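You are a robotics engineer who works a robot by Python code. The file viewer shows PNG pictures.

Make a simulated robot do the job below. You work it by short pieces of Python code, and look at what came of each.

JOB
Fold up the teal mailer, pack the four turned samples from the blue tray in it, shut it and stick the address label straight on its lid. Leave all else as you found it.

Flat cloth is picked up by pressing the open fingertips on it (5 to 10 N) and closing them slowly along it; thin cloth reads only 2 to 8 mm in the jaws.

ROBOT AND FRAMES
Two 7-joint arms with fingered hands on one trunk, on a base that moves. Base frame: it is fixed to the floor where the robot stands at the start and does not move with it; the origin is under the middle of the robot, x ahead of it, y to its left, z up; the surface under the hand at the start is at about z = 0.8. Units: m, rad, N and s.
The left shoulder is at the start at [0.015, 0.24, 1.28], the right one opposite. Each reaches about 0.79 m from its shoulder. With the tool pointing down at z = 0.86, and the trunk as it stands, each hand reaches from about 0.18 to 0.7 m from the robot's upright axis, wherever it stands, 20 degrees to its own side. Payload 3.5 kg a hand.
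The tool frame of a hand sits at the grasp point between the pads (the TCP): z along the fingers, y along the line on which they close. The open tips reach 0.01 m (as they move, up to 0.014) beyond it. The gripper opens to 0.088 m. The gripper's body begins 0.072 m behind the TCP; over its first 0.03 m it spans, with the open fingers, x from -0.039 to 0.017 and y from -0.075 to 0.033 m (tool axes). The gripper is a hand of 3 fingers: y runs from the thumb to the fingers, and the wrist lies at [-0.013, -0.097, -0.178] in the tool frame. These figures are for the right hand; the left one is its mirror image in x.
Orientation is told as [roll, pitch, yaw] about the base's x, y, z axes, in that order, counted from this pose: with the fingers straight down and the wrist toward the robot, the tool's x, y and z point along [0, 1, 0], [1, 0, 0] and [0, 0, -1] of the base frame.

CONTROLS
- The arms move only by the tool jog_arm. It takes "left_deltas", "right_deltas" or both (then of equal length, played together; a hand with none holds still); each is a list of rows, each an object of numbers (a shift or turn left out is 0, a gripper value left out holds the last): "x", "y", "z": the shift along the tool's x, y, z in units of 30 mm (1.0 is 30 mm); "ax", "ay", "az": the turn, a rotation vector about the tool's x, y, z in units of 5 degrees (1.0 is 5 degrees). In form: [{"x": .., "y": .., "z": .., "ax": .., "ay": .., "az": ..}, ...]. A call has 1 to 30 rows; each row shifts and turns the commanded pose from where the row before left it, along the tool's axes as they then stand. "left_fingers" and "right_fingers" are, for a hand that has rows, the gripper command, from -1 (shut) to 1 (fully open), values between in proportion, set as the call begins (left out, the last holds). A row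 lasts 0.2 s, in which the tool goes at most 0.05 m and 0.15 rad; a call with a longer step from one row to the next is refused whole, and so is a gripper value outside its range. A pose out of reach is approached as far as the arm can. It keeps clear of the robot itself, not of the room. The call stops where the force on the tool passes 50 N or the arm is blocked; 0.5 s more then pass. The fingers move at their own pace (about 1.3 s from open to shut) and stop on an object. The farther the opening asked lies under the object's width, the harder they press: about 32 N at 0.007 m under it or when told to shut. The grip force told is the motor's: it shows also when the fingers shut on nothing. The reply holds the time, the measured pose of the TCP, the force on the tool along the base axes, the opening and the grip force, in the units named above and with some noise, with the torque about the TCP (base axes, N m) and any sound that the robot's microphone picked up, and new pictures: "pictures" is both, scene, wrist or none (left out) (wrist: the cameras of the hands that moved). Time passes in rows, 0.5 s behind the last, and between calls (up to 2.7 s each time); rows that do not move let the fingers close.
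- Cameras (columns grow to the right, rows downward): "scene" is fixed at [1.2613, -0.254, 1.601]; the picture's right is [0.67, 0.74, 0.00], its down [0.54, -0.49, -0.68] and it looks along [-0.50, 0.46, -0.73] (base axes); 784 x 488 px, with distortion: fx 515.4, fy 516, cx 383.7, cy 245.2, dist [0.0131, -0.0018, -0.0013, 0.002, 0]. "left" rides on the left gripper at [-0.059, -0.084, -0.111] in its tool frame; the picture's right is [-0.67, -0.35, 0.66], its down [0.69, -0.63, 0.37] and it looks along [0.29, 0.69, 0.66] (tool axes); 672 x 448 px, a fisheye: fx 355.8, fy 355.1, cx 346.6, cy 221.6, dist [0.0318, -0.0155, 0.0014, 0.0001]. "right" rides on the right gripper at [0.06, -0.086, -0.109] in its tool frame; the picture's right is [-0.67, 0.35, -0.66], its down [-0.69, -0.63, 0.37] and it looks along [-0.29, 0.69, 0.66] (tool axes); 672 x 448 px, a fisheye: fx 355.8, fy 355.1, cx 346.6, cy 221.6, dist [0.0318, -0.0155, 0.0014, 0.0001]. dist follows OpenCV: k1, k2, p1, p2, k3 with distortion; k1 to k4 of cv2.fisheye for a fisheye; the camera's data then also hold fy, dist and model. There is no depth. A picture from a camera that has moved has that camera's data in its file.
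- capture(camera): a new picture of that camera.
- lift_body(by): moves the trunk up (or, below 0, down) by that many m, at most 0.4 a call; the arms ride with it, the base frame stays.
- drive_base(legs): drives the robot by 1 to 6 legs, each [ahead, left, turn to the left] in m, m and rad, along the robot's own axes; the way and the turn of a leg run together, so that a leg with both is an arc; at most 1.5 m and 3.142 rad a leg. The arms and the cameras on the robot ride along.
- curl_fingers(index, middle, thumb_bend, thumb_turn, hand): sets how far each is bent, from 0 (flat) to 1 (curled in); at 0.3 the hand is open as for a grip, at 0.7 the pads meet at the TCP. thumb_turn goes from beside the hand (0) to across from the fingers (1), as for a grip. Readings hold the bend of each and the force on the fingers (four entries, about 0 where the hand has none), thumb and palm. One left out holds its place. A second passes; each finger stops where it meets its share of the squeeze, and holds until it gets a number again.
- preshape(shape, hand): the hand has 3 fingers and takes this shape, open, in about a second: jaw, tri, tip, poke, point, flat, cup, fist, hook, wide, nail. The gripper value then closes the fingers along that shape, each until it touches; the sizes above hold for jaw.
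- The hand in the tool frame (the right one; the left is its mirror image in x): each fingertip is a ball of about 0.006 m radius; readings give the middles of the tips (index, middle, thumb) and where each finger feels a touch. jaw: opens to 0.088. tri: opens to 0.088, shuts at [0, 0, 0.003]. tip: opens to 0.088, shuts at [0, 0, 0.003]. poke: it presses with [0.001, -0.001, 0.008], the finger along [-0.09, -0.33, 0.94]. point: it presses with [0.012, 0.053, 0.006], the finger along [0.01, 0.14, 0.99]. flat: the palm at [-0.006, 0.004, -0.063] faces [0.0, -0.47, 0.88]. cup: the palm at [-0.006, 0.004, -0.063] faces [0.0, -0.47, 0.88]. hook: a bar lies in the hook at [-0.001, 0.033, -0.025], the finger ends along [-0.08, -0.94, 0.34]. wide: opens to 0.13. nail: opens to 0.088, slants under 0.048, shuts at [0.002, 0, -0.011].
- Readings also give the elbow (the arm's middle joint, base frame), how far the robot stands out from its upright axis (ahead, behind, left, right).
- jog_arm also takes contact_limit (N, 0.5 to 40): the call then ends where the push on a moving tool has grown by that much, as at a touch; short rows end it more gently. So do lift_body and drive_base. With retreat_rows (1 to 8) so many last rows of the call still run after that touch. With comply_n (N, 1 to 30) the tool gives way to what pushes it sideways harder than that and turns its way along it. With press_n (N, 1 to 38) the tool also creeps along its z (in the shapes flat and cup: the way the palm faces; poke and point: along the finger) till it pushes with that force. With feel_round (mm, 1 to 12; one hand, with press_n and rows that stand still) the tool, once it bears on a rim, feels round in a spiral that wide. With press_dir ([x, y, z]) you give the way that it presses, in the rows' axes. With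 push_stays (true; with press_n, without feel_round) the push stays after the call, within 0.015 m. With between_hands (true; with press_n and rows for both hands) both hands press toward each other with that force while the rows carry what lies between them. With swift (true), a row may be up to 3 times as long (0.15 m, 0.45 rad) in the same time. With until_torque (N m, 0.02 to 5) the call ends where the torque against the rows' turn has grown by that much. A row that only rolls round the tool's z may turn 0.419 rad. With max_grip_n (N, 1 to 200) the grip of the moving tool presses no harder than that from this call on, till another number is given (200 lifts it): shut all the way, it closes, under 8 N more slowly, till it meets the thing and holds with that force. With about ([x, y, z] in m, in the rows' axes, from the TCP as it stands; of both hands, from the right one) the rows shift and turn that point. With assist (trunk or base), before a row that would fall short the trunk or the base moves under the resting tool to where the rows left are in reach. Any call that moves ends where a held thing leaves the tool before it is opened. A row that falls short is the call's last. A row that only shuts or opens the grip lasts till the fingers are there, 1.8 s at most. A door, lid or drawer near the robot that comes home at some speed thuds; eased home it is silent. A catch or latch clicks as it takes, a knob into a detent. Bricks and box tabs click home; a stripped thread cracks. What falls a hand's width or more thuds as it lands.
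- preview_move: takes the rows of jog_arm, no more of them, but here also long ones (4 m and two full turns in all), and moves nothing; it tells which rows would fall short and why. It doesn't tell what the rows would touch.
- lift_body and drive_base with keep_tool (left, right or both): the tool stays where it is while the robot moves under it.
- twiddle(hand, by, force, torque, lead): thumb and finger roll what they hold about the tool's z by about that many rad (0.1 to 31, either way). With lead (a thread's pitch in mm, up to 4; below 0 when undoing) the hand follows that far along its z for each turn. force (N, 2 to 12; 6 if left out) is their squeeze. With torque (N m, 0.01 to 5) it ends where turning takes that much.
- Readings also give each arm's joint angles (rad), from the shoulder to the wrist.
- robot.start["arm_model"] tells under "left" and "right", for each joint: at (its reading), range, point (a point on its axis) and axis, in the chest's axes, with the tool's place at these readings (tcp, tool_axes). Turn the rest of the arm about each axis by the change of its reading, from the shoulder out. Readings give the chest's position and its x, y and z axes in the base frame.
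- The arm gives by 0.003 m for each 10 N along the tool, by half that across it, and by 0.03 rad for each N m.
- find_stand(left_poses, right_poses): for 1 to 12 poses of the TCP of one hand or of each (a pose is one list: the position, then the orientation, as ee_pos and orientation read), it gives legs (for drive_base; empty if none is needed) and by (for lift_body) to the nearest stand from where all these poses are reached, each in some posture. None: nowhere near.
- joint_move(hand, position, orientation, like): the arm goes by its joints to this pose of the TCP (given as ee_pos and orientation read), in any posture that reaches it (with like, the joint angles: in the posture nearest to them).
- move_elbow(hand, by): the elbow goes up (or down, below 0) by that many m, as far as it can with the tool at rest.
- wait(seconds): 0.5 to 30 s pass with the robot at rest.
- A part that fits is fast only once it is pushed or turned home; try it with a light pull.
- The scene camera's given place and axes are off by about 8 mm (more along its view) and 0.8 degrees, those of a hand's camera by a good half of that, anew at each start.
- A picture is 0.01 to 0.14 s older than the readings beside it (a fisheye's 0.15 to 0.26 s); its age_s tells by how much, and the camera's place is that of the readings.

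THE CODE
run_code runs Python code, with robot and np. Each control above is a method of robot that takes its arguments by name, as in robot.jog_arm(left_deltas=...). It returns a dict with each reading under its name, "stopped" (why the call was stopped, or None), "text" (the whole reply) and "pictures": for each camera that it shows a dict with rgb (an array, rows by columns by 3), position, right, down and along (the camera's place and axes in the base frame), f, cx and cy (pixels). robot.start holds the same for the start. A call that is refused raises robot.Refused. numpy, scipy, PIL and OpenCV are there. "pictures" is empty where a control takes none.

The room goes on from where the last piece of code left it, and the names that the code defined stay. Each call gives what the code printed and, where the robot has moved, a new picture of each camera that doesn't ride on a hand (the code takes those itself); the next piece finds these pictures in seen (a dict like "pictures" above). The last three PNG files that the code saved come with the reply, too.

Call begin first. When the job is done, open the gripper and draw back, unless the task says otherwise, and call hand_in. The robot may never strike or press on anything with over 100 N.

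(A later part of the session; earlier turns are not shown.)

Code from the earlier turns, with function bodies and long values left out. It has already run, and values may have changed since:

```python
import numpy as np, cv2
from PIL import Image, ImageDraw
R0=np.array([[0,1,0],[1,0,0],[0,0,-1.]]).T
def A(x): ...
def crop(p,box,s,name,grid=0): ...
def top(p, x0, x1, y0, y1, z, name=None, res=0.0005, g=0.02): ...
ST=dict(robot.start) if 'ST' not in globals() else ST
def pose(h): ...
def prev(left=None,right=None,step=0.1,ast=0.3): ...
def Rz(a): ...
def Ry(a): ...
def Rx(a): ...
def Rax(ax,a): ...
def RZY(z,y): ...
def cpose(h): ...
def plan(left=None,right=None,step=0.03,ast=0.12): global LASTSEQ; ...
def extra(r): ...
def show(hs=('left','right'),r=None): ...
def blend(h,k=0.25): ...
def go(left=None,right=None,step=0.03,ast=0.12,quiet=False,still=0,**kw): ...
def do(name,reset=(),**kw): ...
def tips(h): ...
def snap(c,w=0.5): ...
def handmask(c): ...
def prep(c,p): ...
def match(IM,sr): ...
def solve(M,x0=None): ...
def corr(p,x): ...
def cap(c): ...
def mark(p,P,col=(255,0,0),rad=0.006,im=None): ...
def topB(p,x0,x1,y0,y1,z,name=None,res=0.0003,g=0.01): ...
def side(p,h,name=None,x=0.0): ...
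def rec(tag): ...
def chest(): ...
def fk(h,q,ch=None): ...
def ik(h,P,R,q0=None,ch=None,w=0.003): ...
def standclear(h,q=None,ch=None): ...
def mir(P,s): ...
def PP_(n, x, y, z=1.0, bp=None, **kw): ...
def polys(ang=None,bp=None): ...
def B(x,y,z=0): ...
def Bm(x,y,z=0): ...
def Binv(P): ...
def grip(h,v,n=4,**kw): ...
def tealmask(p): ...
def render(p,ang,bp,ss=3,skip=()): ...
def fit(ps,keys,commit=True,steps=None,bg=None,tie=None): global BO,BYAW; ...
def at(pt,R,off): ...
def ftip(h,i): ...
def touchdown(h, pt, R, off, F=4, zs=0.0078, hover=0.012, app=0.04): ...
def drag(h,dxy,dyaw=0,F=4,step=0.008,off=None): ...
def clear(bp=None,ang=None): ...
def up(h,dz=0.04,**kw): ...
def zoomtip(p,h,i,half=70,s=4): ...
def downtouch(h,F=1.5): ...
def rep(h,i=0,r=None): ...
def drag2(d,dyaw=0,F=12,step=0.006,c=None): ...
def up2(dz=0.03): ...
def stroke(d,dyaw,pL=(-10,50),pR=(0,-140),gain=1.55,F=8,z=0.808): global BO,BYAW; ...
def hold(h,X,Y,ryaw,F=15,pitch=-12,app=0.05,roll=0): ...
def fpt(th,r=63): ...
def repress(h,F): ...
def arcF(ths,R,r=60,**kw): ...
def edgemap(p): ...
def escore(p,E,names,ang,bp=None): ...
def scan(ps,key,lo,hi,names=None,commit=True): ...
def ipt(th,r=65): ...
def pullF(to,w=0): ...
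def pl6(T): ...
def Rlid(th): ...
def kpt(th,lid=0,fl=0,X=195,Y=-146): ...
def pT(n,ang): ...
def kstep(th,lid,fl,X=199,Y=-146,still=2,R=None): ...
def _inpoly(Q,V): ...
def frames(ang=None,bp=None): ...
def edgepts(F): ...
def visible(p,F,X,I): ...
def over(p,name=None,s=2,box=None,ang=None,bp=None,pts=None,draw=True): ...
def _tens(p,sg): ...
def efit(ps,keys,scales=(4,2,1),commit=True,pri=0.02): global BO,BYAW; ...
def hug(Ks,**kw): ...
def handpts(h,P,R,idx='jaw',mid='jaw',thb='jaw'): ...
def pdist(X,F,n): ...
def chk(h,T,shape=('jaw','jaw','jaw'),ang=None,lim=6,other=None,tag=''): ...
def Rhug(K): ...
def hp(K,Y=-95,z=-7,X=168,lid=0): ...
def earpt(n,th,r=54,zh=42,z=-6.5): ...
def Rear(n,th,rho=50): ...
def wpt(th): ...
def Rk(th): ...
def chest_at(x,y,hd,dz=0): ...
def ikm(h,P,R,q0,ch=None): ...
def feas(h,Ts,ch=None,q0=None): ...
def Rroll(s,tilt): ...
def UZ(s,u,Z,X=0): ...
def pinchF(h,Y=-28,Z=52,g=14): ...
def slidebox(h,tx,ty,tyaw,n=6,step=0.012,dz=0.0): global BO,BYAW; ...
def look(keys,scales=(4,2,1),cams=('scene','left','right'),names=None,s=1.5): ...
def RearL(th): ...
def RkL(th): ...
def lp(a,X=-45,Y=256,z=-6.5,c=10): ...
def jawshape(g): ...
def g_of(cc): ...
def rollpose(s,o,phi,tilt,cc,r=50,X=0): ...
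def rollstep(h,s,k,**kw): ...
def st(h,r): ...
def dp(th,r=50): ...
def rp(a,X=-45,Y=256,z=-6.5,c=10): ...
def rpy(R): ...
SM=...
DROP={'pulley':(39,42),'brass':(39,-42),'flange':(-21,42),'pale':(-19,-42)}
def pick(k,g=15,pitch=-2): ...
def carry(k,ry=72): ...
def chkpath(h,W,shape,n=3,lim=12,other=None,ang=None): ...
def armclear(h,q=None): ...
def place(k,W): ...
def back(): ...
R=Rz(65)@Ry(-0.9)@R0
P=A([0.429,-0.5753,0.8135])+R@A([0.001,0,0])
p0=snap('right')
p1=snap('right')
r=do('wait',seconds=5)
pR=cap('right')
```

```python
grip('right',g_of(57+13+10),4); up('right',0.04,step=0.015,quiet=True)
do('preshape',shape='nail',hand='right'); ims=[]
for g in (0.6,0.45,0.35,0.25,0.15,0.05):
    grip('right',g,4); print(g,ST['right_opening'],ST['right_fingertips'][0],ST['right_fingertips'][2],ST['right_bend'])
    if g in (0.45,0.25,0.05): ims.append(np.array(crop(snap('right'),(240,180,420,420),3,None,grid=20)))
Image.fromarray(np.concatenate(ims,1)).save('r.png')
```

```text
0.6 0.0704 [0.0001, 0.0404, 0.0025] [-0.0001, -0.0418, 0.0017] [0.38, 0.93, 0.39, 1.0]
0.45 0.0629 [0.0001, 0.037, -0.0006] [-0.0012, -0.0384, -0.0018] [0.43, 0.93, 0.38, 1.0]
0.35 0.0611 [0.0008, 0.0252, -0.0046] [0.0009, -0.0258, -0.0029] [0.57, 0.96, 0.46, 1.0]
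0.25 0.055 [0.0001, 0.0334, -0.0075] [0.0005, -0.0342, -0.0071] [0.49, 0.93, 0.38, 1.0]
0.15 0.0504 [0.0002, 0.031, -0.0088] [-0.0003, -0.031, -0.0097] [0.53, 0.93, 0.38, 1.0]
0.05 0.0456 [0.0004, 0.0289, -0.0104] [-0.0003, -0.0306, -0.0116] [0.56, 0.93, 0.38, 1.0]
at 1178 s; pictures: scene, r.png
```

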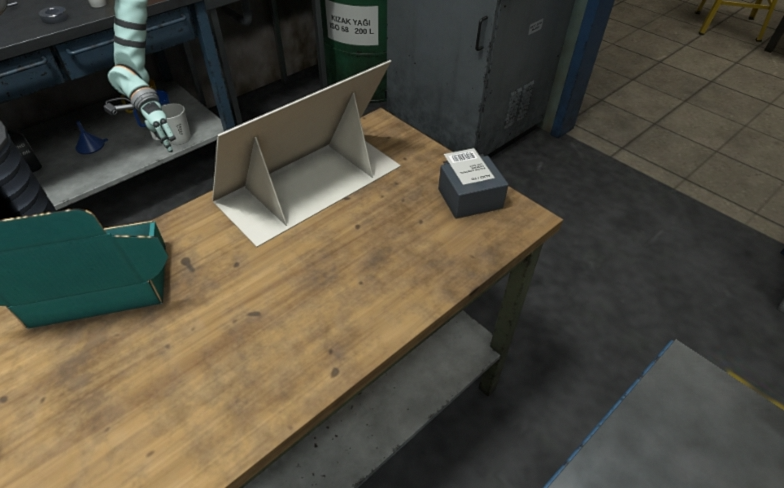

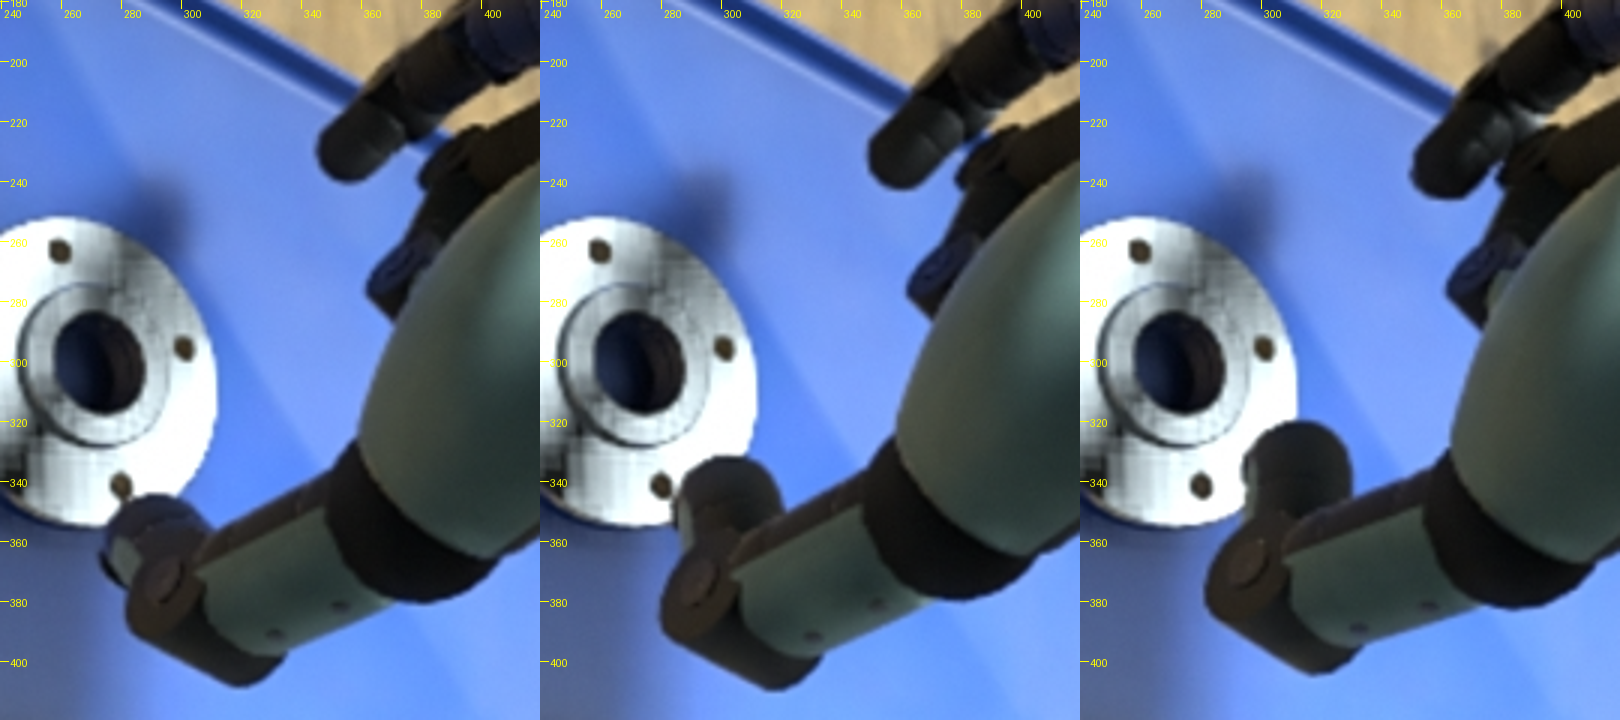

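```python
grip('right',0.5,5); pR=snap('right'); top(pR,0.385,0.485,-0.70,-0.52,0.810,'t.png',res=0.0002,g=0.01); print(ST['right_fingertips'])
```

```text
[[-0.0001, 0.0387, -0.0006], [-0.0062, -0.0033, -0.0391], [0.0006, -0.0395, 0.0]]
at 1180 s; pictures: scene, t.png
```

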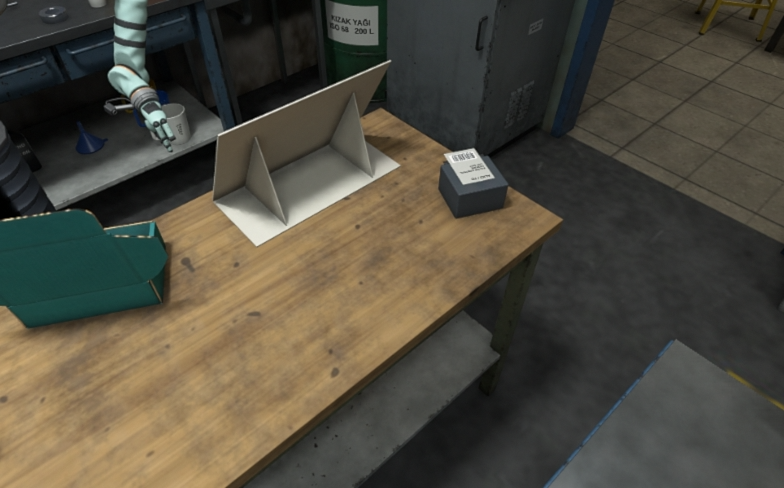

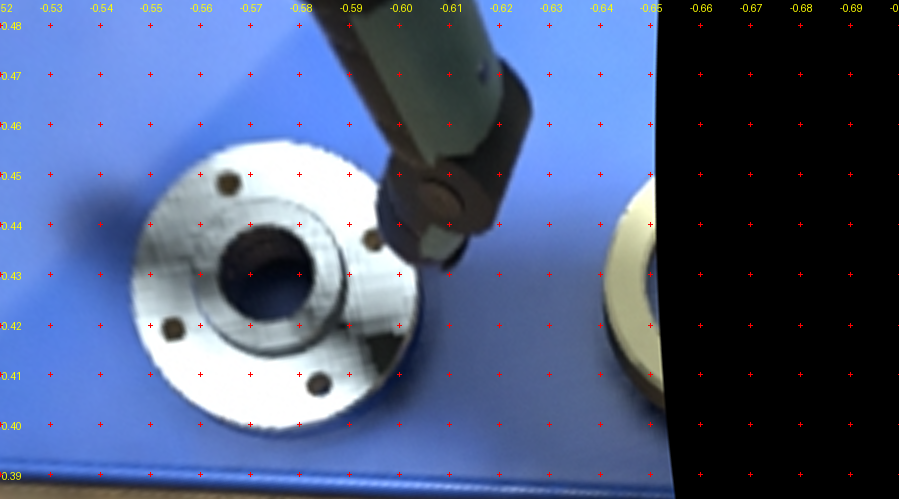

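```python
R=Rz(65)@R0; P=A([0.428,-0.575,0.811])
def rp2(t): print(t,tips('right')[[0,2]].round(4).tolist(),'op',ST['right_opening'],'gf',ST['right_gripper_force'],'ff',ST['right_finger forces'],'F',ST['right_contact_force'],'touch',r.get('right_touch'),'tz',ST['right_fingertips'][0][2],ST['right_fingertips'][2][2])
r=go(right=(P+[0,0,0.009],R),step=0.012,still=1,quiet=True)
r=go(right=(P+[0,0,-0.004],R),step=0.002,contact_limit=2.5,quiet=True); rp2('down')
r=go(right=cpose('right'),still=4,press_n=4.0,quiet=True); rp2('press')
for g in (0.38,0.27):
    r=go(right=cpose('right'),still=4,right_fingers=g,max_grip_n=8,press_n=4.0,quiet=True); rp2(g)
    r=go(right=cpose('right'),still=5,press_n=5.0,quiet=True); rp2('press')
p0=snap('right'); crop(p0,(220,180,420,420),4,'r.png',grid=20);
```

```text
>> stopped in row 5 (right hand): the force on the tool changed by as much as was asked; the commanded pose now lies on the row's line, as far along as the tool got
down [[0.445, -0.5396, 0.813], [0.4114, -0.6109, 0.8123]] op 0.0655 gf 0.0 ff [0.0, 0.1, 0.1, 0.1, 1.1, 0.2] F [0.0, 0.0, -0.2] touch [None, None, [-0.0036, -0.0414, 0.0069]] tz -0.0006 -0.0005
press [[0.4448, -0.5386, 0.8102], [0.4118, -0.6103, 0.8105]] op 0.0655 gf 0.0 ff [0.7, 0.0, 0.0, 0.1, 2.8, 0.0] F [-0.6, -0.6, 3.4] touch [[0.0029, 0.0421, 0.0076], None, [-0.0047, -0.0423, 0.006]] tz -0.0006 -0.0009
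0.38 [[0.4435, -0.5458, 0.8108], [0.4169, -0.605, 0.8109]] op 0.0643 gf 8.1 ff [5.2, 0.1, 0.1, 0.1, 7.8, 0.0] F [-0.2, 0.1, 4.0] touch [[0.0, 0.0308, 0.0], None, [0.0004, -0.0286, 0.0012]] tz -0.0016 -0.0017
press [[0.4437, -0.5456, 0.8107], [0.4169, -0.6047, 0.8108]] op 0.0642 gf 8.3 ff [5.3, 0.1, 0.1, 0.0, 10.4, 0.1] F [-0.6, -2.3, 5.5] touch [[-0.0001, 0.0299, 0.0], None, [-0.0002, -0.0293, 0.0018]] tz -0.0016 -0.0017
0.27 [[0.4437, -0.5455, 0.8108], [0.4171, -0.6047, 0.8109]] op 0.0642 gf 8.0 ff [5.2, 0.0, 0.0, 0.1, 8.4, 0.0] F [-0.1, -2.0, 4.4] touch [[0.0003, 0.0298, 0.0001], None, [-0.0002, -0.0286, 0.0017]] tz -0.0016 -0.0017
press [[0.4438, -0.5456, 0.8106], [0.4172, -0.6048, 0.8107]] op 0.0642 gf 7.6 ff [6.1, 0.1, 0.1, 0.0, 9.2, 0.0] F [-0.3, -2.0, 5.7] touch [[0.0001, 0.0297, 0.0004], None, [-0.001, -0.0288, 0.0027]] tz -0.0016 -0.0017
at 1191 s; pictures: scene, r.png
```

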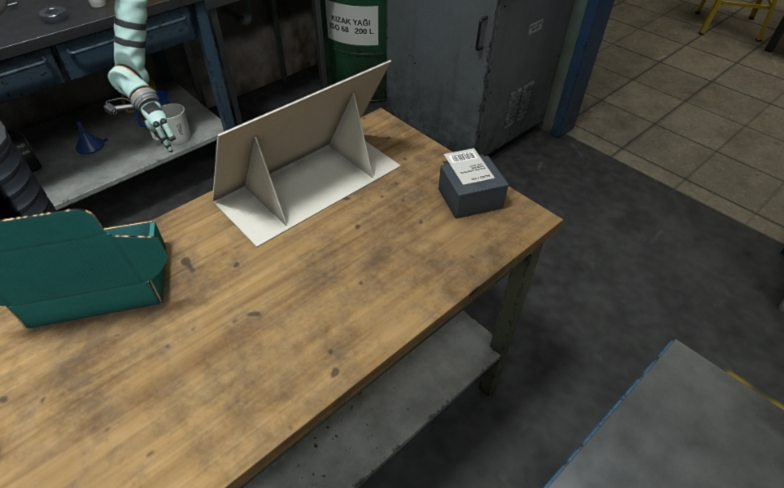

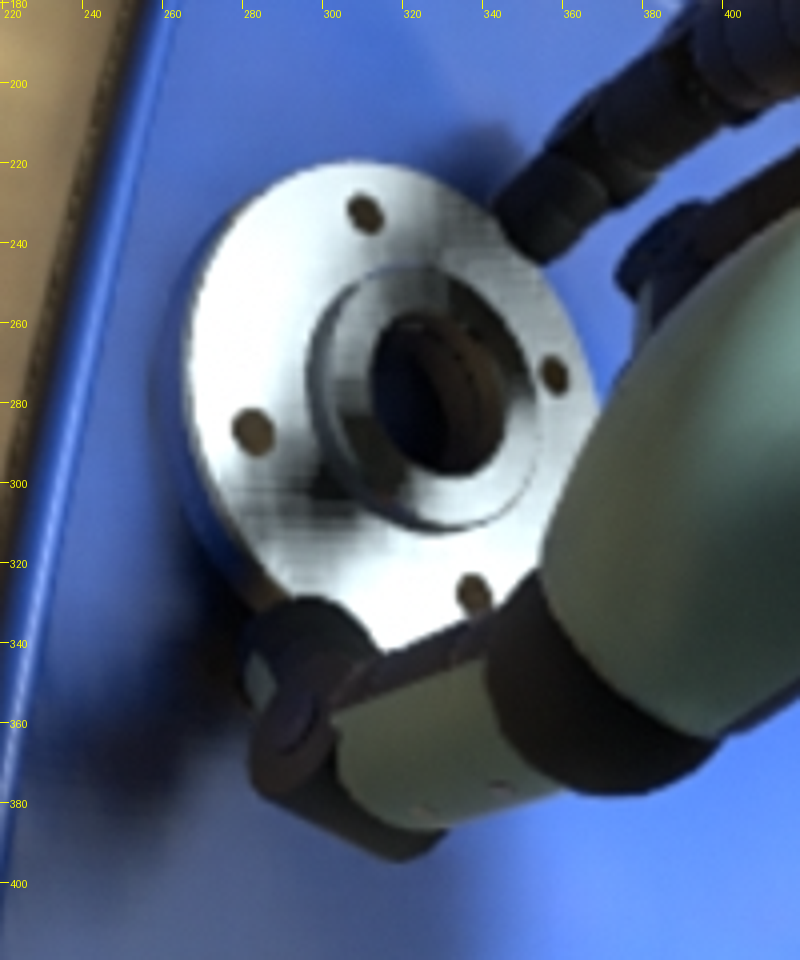

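```python
P,_=pose('right'); r=go(right=(P+[0,0,0.001],R),right_fingers=0.55,still=3,quiet=True); up('right',0.02,step=0.01,quiet=True)
grip('right',0.28,6); do('wait',seconds=1.0); print(ST['right_opening'],ST['right_fingertips'])
c=(tips('right')[0]+tips('right')[2])/2; print(c)
pR=cap('right'); top(pR,0.385,0.485,-0.70,-0.52,0.810,'t.png',res=0.0002,g=0.01);
```

```text
0.0563 [[-0.0001, 0.0351, -0.0064], [-0.0074, -0.0025, -0.0403], [0.0, -0.0348, -0.0072]]
[ 0.4279 -0.5755  0.8339]
at 1195 s; pictures: scene, t.png
```

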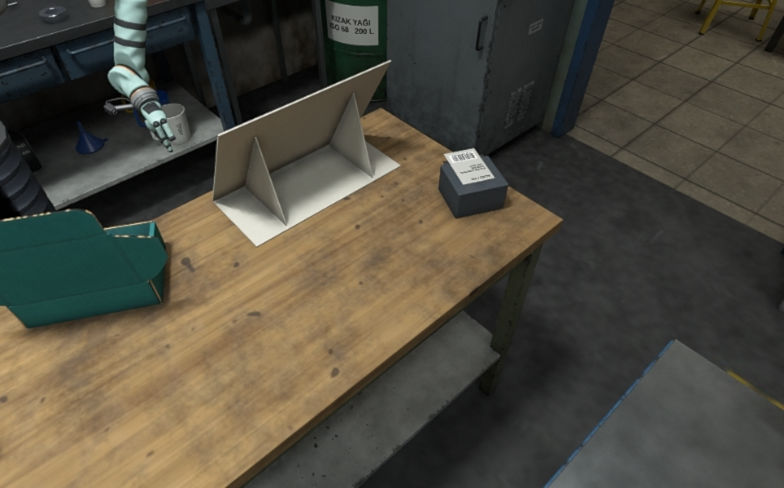

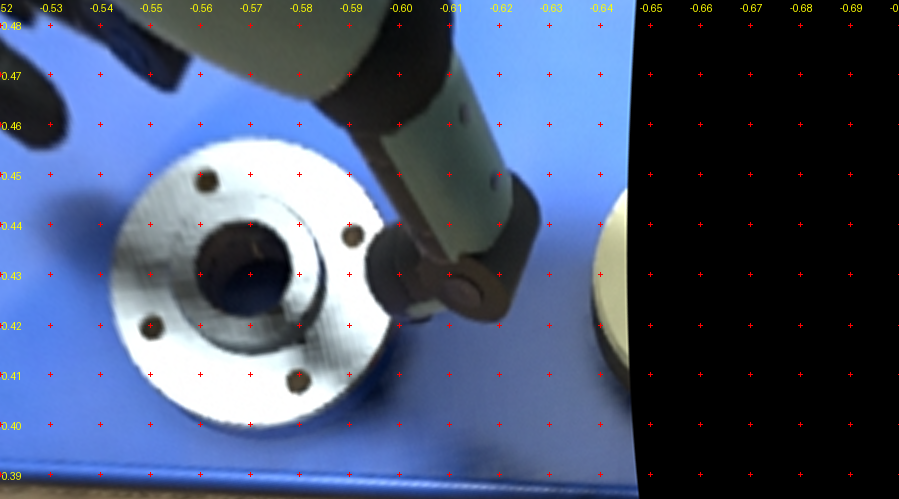

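```python
P=A([0.4287,-0.5712,0.8045])
r=go(right=(P+[0,0,0.014],R),step=0.008,still=2,quiet=True); c=(tips('right')[0]+tips('right')[2])/2; print(c)
r=go(right=(P+[0,0,-0.002],R),step=0.0015,contact_limit=3.5,quiet=True); rp2('down')
r=go(right=cpose('right'),still=6,press_n=6.0,quiet=True); rp2('press')
r=go(right=cpose('right'),still=7,right_fingers=-1,max_grip_n=18,press_n=4.0,quiet=True); rp2('shut')
p0=snap('right')
r=up('right',0.012,step=0.003,still=3,quiet=True); rp2('up'); print(r.get('right_mean force'))
p1=snap('right'); r=do('wait',seconds=5); rp2('wait'); print(r.get('right_mean force'))
pR=cap('right')
Image.fromarray(np.concatenate([np.array(crop(p,(240,190,410,410),3,None,grid=20)) for p in (p0,p1,pR)],1)).save('r.png')
```

```text
[ 0.427  -0.5708  0.8259]
  >> stopped in row 11 (right hand): the force on the tool changed by as much as was asked; the commanded pose now lies on the row's line, as far along as the tool got
down [[0.4436, -0.5381, 0.8111], [0.4132, -0.6018, 0.81]] op 0.0565 gf 0.0 ff [0.0, 0.0, 0.1, 0.0, 2.2, 0.0] F [1.0, -1.2, 2.5] touch [None, None, [-0.0018, -0.033, -0.0013]] tz -0.0064 -0.0055
press [[0.4431, -0.5402, 0.8107], [0.4131, -0.6041, 0.8112]] op 0.056 gf 0.1 ff [2.4, 0.1, 0.0, 0.0, 3.8, 0.0] F [-0.4, -1.3, 6.2] touch [[0.0038, 0.0343, 0.0013], None, [-0.0034, -0.0323, -0.0002]] tz -0.0064 -0.0071
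shut [[0.441, -0.544, 0.8117], [0.4137, -0.6017, 0.8115]] op 0.0535 gf 5.7 ff [5.2, 0.0, 0.1, 0.0, 5.2, 0.0] F [0.6, -1.3, 4.8] touch [[0.0002, 0.0288, -0.0064], None, [0.0005, -0.0289, -0.0066]] tz -0.0075 -0.0077
  >> stopped in row 5 (right hand): the held thing left the tool; the commanded pose is now the measured one
up [[0.4368, -0.5492, 0.8237], [0.4168, -0.5925, 0.8238]] op 0.0377 gf 10.0 ff [0.0, 0.0, 0.1, 0.0, 0.1, 0.0] F [0.4, -0.1, -0.4] touch None tz -0.011 -0.0113
None
wait [[0.4241, -0.5679, 0.8241], [0.4231, -0.5743, 0.8239]] op 0.0 gf 17.9 ff [0.1, 0.0, 0.0, 0.1, 0.0, 0.0] F [0.5, -0.3, -0.5] touch None tz -0.0115 -0.0113
[0.0, -0.12, -0.12]
at 1210 s; pictures: scene, r.png
```

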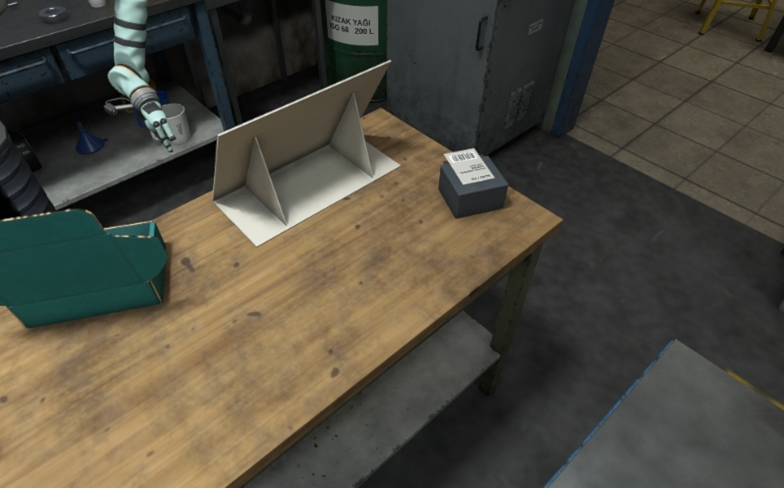

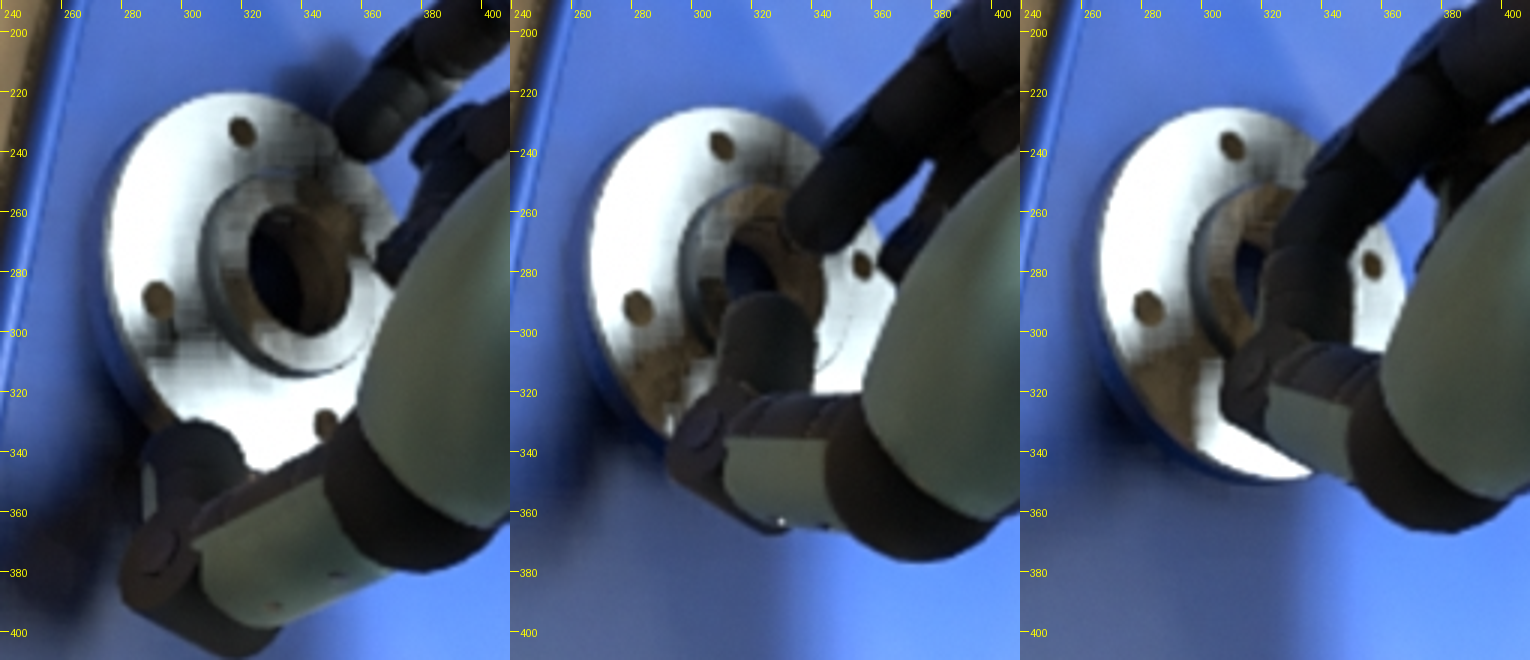

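```python
grip('right',0.0,3); up('right',0.04,step=0.015,quiet=True)
do('preshape',shape='jaw',hand='right'); grip('right',g_of(57+13+15),5)
r=go(right=(A([0.445,-0.62,0.885]),Rz(40)@R0),quiet=True)
pR=snap('right'); a=np.array(top(pR,0.385,0.485,-0.71,-0.53,0.810,res=0.0002,g=0.01)); b=np.array(top(pR,0.385,0.485,-0.71,-0.53,0.815,res=0.0002,g=0.01)); Image.fromarray(np.concatenate([a,b])).save('t.png')
```

```text
at 1217 s; pictures: scene, t.png
```

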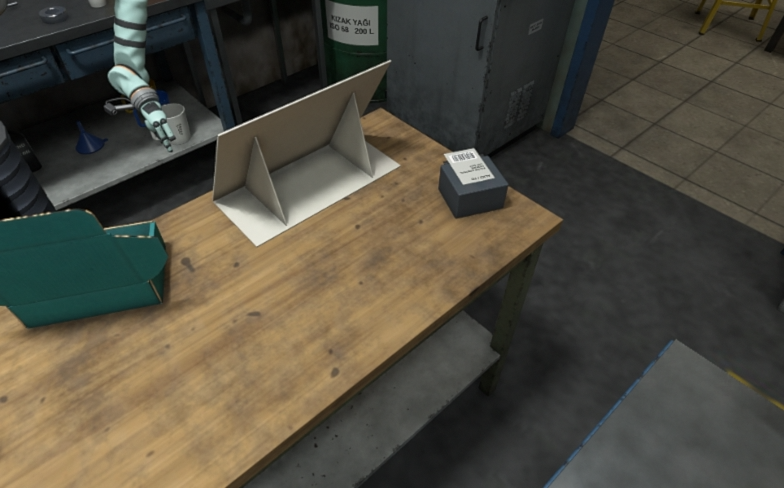

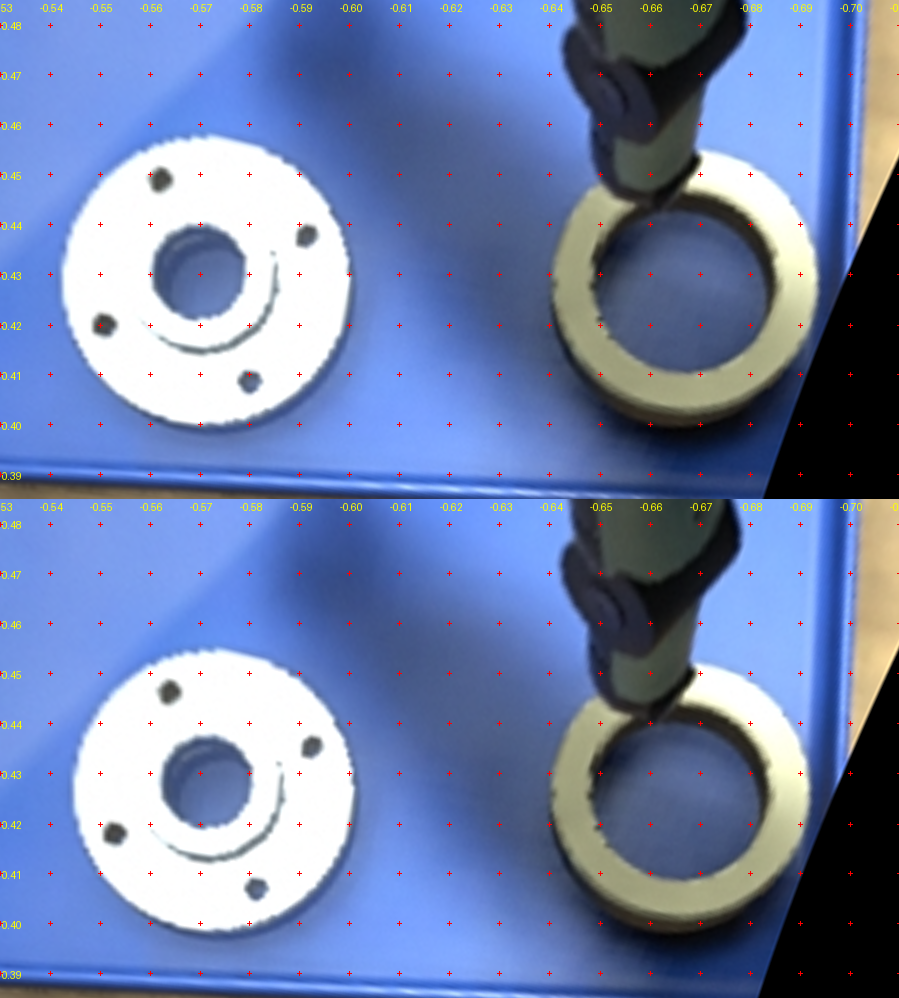

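```python
SM['flange']=(0.4287,-0.5713,57,45)
pick('flange',g=18,pitch=0.5); r=do('wait',seconds=1); print(r.get('right_mean force'),ST['right_opening'],r.get('right_touch'))
pR=cap('right'); crop(pR,(200,160,440,448),3,'r.png',grid=20);
```

```text
>> stopped in row 5 (right hand): the force on the tool changed by as much as was asked; the commanded pose now lies on the row's line, as far along as the tool got
down [[0.4551902628647757, -0.5363896647909819, 0.8121101925442679], [0.4644584174782079, -0.547063954340595, 0.8118635091995998], [0.39873590893004734, -0.6014019422630063, 0.813173065873001]] [0.1, 1.2, 0.1, 0.0, 0.0, 0.1]
right p [0.4284, -0.5707, 0.8191] o [-0.2  0.5 44.9] F [-0.5, 0.7, 3.8] T [0.02, -0.02, 0.04] op 0.041 gf 15.3 ff [8.1, 3.1, 0.1, 0.0, 10.1, 0.1] elb [0.1948, -0.7922, 1.1771]
shut [[0.44284283717848644, -0.5492544244674499, 0.8156515591474675], [0.4540745322585828, -0.5569790928108374, 0.8154826668373819], [0.40891779325013083, -0.5894397662389723, 0.8161411520039001]]
right p [0.4282, -0.5711, 0.8323] o [-0.2  0.5 44.9] F [-0.1, 0.1, -1.0] T [-0.03, -0.03, -0.01] op 0.0398 gf 18.3 ff [7.8, 4.3, 0.0, 0.0, 12.8, 0.0] elb [0.193, -0.7983, 1.1848]
[-0.03, 0.0, -1.19] [[0.44306554786416824, -0.5492362835373024, 0.8282461883200024], [0.4538745322585828, -0.5573790928108374, 0.8286826668373819], [0.40871779325013086, -0.5898397662389724, 0.8293411520039001]]
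[0.03, 0.02, -1.07] 0.0398 [[0.0041, 0.0281, 0.0099], [-0.0057, 0.0268, 0.0108], [-0.0019, -0.0292, 0.0093]]
at 1227 s; pictures: scene, r.png
```

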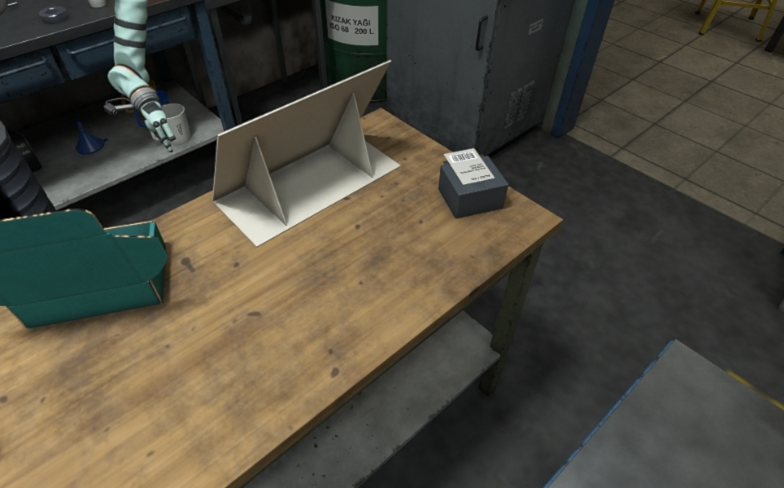

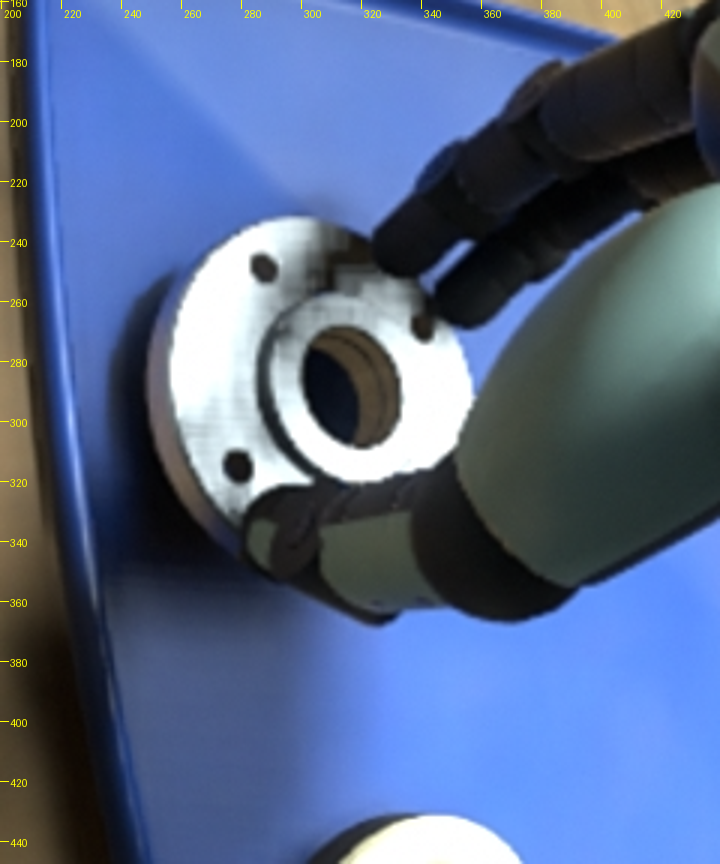

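```python
R=Rz(25)@Ry(0.5)@R0
r=go(right=[(A([0.429,-0.573,0.838]),cpose('right')[1]),(A([0.433,-0.662,0.838]),R)],step=0.008,ast=0.04,still=2); print(r.get('right_mean force'))
r=go(right=(A([0.433,-0.662,0.824]),R),step=0.0015,contact_limit=2.0); zt=pose('right')[0][2]; print('ring top about',zt-0.8191+0.8043)
r=go(right=pose('right'),right_fingers=g_of(57+13+12),still=4)
up('right',0.025,step=0.01,quiet=True)
pR=snap('right'); top(pR,0.385,0.485,-0.71,-0.60,zt-0.8191+0.810,'t.png',res=0.0002,g=0.01); crop(pR,(160,160,440,448),3,'r.png',grid=20);
```

```text
right p [0.4329, -0.6631, 0.8361] o [-0.1  0.3 25.3] F [0.2, 0.2, -1.1] T [-0.01, 0.0, 0.0] op 0.0398 gf 18.5 ff [7.6, 4.3, 0.0, 0.0, 12.5, 0.0] elb [0.1524, -0.8398, 1.181]
[0.18, -0.41, -1.58]
  >> stopped in row 7 (right hand): the force on the tool changed by as much as was asked; the commanded pose now lies on the row's line, as far along as the tool got
right p [0.4332, -0.663, 0.8297] o [-0.1  0.3 25.3] F [0.2, 0.3, -1.9] T [-0.02, 0.0, -0.02] op 0.0396 gf 18.4 ff [7.8, 4.2, 0.0, 0.0, 12.6, 0.1] elb [0.1523, -0.8387, 1.1791]
ring top about 0.8149
right p [0.4332, -0.6612, 0.8289] o [ 0.   0.4 25.2] F [-0.1, -0.4, 0.1] T [0.01, 0.04, 0.0] op 0.071 gf 0.1 ff [0.0, 0.0, 0.1, 0.0, 0.1, 0.0] elb [0.1527, -0.8375, 1.178]
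at 1235 s; pictures: scene, t.png, r.png
```

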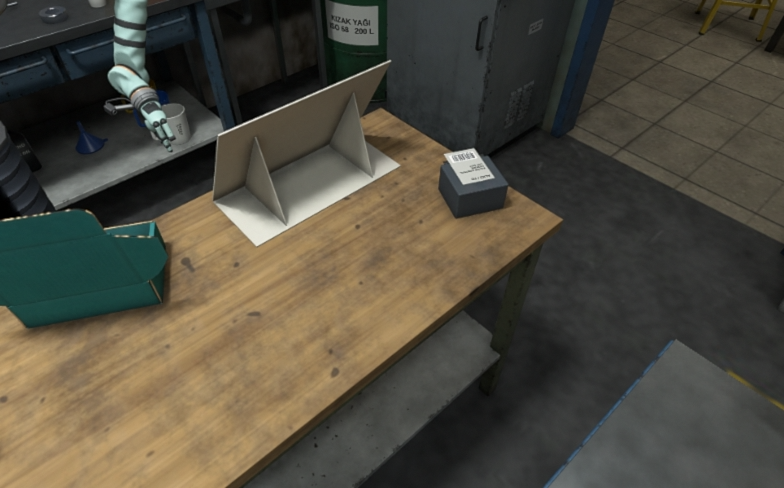

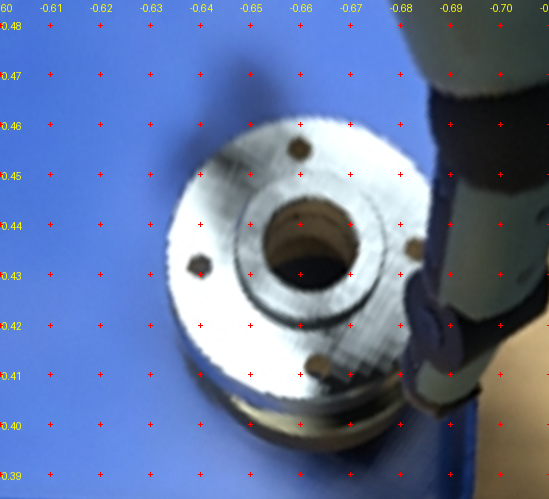

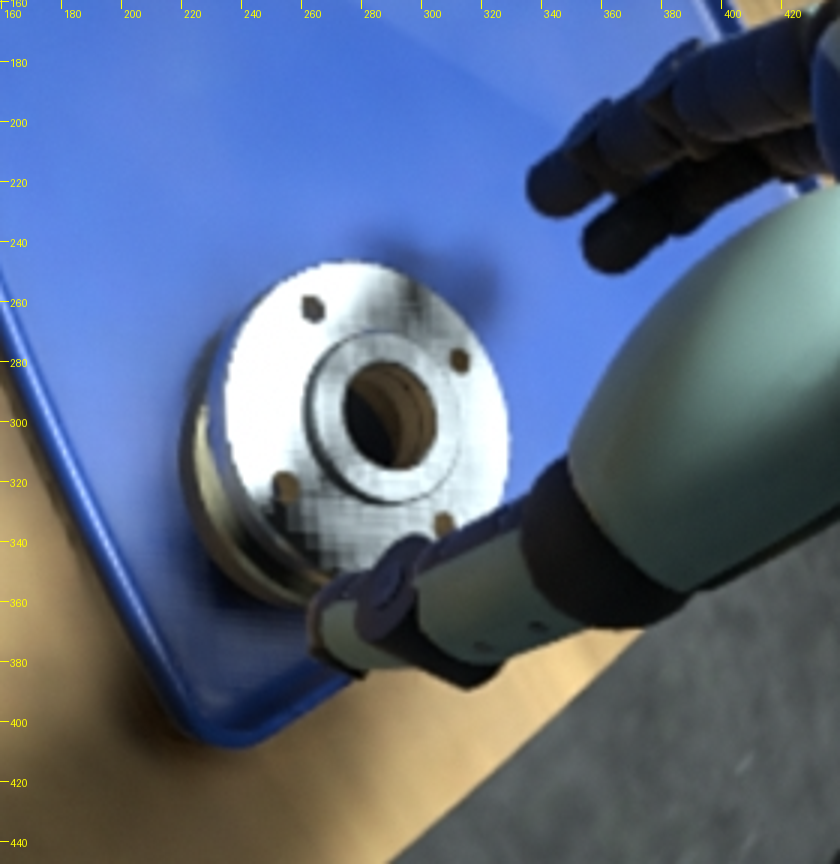

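```python
R=Rz(15)@Ry(-0.5)@R0; P=A([0.4325,-0.662,0.8207])+R@A([0.001,0,0])
r=go(right=(P+[0,0,0.012],R),right_fingers=g_of(57+13+11),step=0.012,still=1,quiet=True)
r=go(right=(P,R),step=0.002,contact_limit=2.0,still=1); print(tips('right').round(4).tolist())
r=go(right=cpose('right'),still=7,right_fingers=-1,max_grip_n=16); print('shut',tips('right').round(4).tolist(),r.get('right_touch'),ST['right_fingertips'])
r=up('right',0.008,step=0.003,still=3); print(r.get('right_mean force'),r.get('right_touch'),ST['right_fingertips'])
p1=snap('right'); r=do('wait',seconds=5); show('right'); print(r.get('right_mean force'),r.get('right_touch'),ST['right_fingertips'])
pR=cap('right')
Image.fromarray(np.concatenate([np.array(crop(p,(220,190,410,410),3,None,grid=20)) for p in (p1,pR)],1)).save('r.png')
```

```text
right p [0.4319, -0.6619, 0.8199] o [ 0.  -0.3 14.7] F [0.1, 0.9, 0.0] T [0.01, -0.01, -0.01] op 0.0703 gf 0.0 ff [0.0, 0.0, 0.0, 0.1, 0.0, 0.1] elb [0.1407, -0.8417, 1.1502]
[[0.4697, -0.6468, 0.8169], [0.4736, -0.661, 0.8168], [0.3911, -0.6728, 0.8165]]
right p [0.4318, -0.6618, 0.8196] o [ 0.  -0.3 14.7] F [-0.5, -0.1, 0.1] T [-0.03, -0.02, 0.02] op 0.0507 gf 15.7 ff [9.6, 6.2, 0.0, 0.0, 15.3, 0.0] elb [0.1407, -0.8417, 1.1502]
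shut [[0.4599, -0.6497, 0.8173], [0.4631, -0.6626, 0.8171], [0.3992, -0.6699, 0.8166]] [[0.0041, 0.028, 0.0033], [-0.0085, 0.0264, 0.003], [-0.0002, -0.0296, 0.0029]] [[0.0046, 0.0302, 0.0025], [-0.0087, 0.0301, 0.0027], [0.0005, -0.0336, 0.0028]]
right p [0.4312, -0.6608, 0.8269] o [ 0.  -0.3 14.7] F [-0.2, -0.4, -1.9] T [-0.02, -0.01, 0.05] op 0.0507 gf 15.8 ff [9.5, 6.2, 0.0, 0.0, 15.3, 0.0] elb [0.1408, -0.8395, 1.1554]
[0.17, 0.0, -1.03] [[0.0041, 0.0266, 0.0032], [-0.0086, 0.0257, 0.0036], [0.0006, -0.0301, 0.0028]] [[0.0046, 0.0302, 0.0025], [-0.0087, 0.0301, 0.0027], [0.0005, -0.0336, 0.0028]]
right p [0.4311, -0.6607, 0.8268] o [ 0.  -0.3 14.7] F [-0.2, -0.2, -0.7] T [0.01, -0.02, 0.01] op 0.0497 gf 16.0 ff [9.2, 5.9, 0.0, 0.1, 14.9, 0.0] elb [0.1408, -0.8395, 1.1554]
[0.02, 0.01, -1.25] [[0.0036, 0.0274, 0.0033], [-0.0087, 0.026, 0.0029], [-0.0001, -0.0311, 0.0018]] [[0.0046, 0.0302, 0.0025], [-0.0099, 0.0304, 0.0027], [0.0001, -0.0336, 0.0019]]
at 1247 s; pictures: scene, r.png
```

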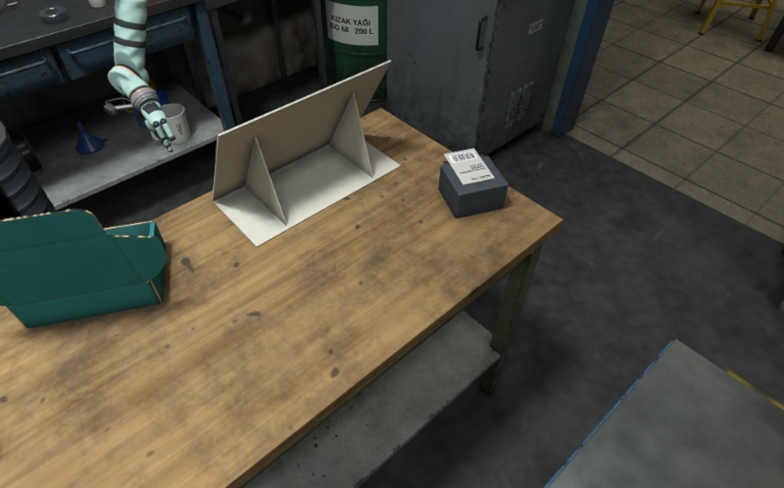

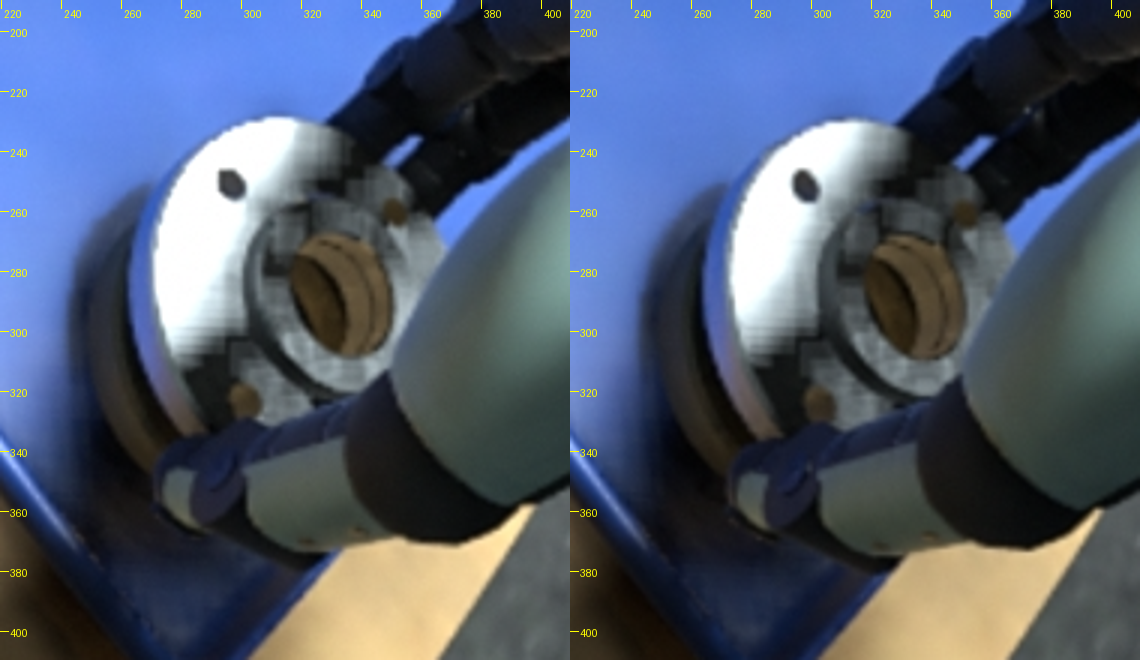

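```python
DROP['flange']=(-20,42)
W=carry('flange',ry=62); chkpath('right',W,jawshape(0.2)); r=prev(right=W)
if 'every row' in r['text']:
    place('flange',W)
    ps=look(['x','y','yaw'],scales=(2,1),cams=('scene','right'))
```

```text
{}
every row is in reach
right fingertips at the last pose, as now bent (base frame): [[0.421, -0.167, 0.822], [0.429, -0.179, 0.822], [0.37, -0.206, 0.82]]
0 ('dR', 214) 0.0496 | 1 ('dR', 129) 0.0494 | 2 ('dR', 105) 0.0494 | 3 ('dR', 60) 0.0494 | 4 ('lid', 96) 0.0504 | 5 ('F', 73) 0.0504 | 6 ('F', 40) 0.05 |   >> stopped in row 8 (right hand): the force on the tool changed by as much as was asked; the commanded pose now lies on the row's line, as far along as the tool got
right p [0.3977, -0.1879, 0.8135] o [ 0.1 -1.9 33.2] F [0.2, -0.3, -0.3] T [-0.04, 0.07, 0.0] op 0.0491 gf 15.6 ff [9.6, 5.9, 0.1, 0.0, 16.3, 0.1] elb [0.2066, -0.4978, 1.0995]
[[ -9.6593  70.853   12.007 ]
 [  3.2149  64.1795  11.7847]
 [-35.6581  11.6183  10.5683]]
right p [0.3955, -0.1888, 0.8617] o [ 0.  -1.9 33.2] F [0.0, -0.2, 0.6] T [-0.03, -0.05, 0.03] op 0.0673 gf 0.0 ff [0.0, 0.1, 0.0, 0.1, 0.1, 0.0] elb [0.2256, -0.5203, 1.123]
efit [ 0.3943 -0.235 ] -28.6 {} 740
at 1266 s; pictures: scene, s.png, r.png
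```

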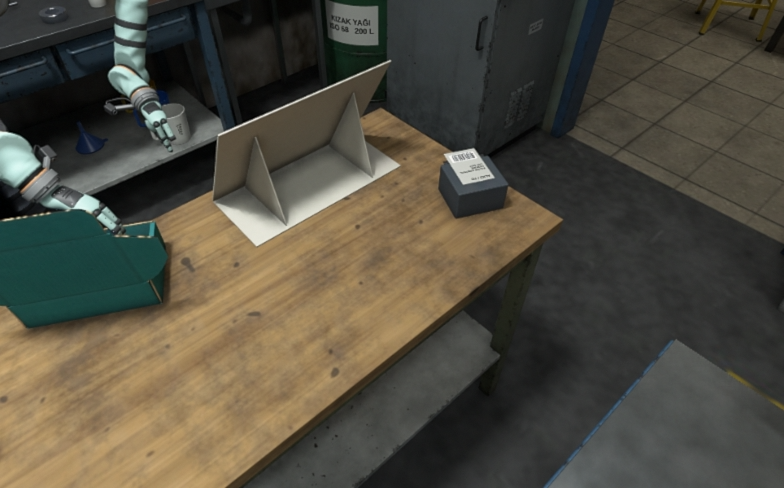

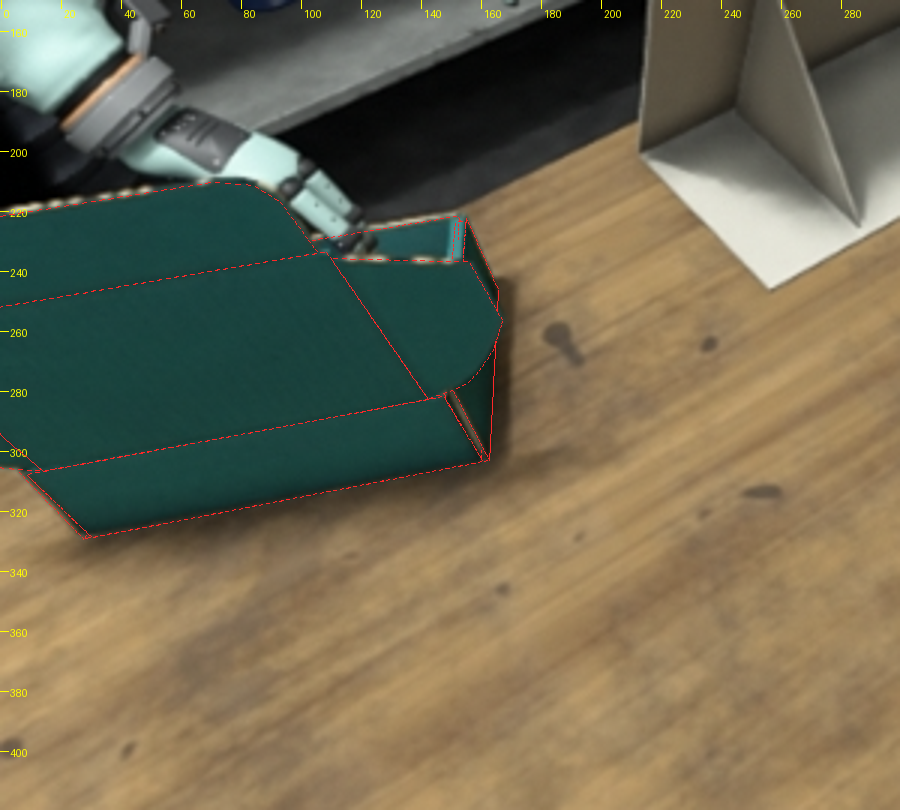

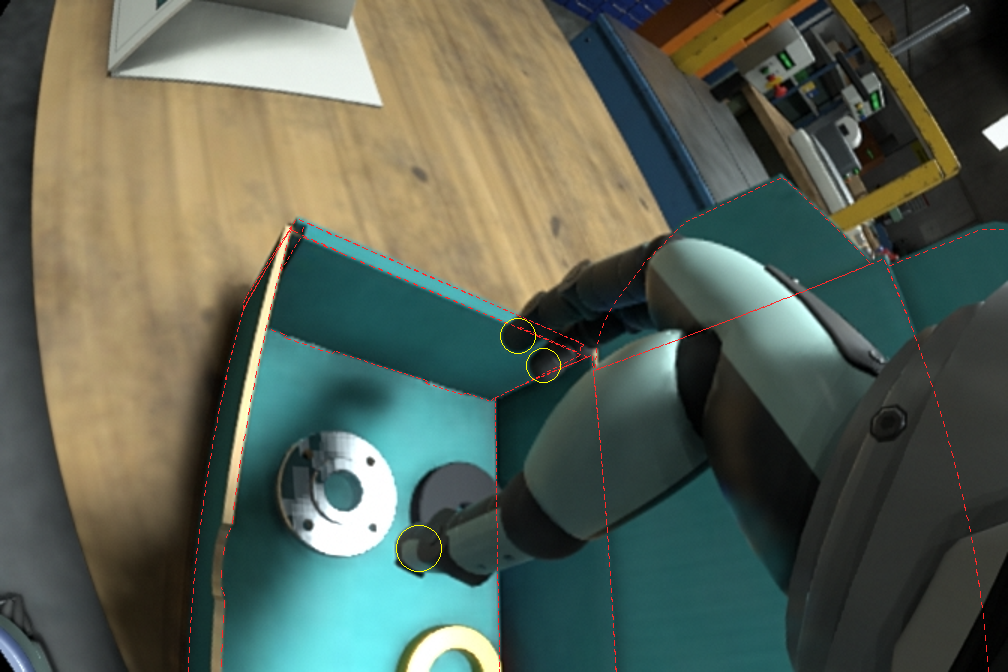

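```python
back()
r=go(right=(A([0.44,-0.67,0.885]),Rz(5)@R0),right_fingers=g_of(52+13+12))
pR=snap('right'); top(pR,0.37,0.50,-0.72,-0.56,0.815,'t.png',res=0.0002,g=0.01);
```

```text
right p [0.4411, -0.6698, 0.8847] o [0.4 0.1 5.3] F [-0.4, 0.1, -0.6] T [0.02, -0.03, 0.0] op 0.0658 gf 0.0 ff [0.1, 0.1, 0.1, 0.1, 0.0, 0.1] elb [0.1465, -0.8507, 1.2003]
at 1271 s; pictures: scene, t.png
```

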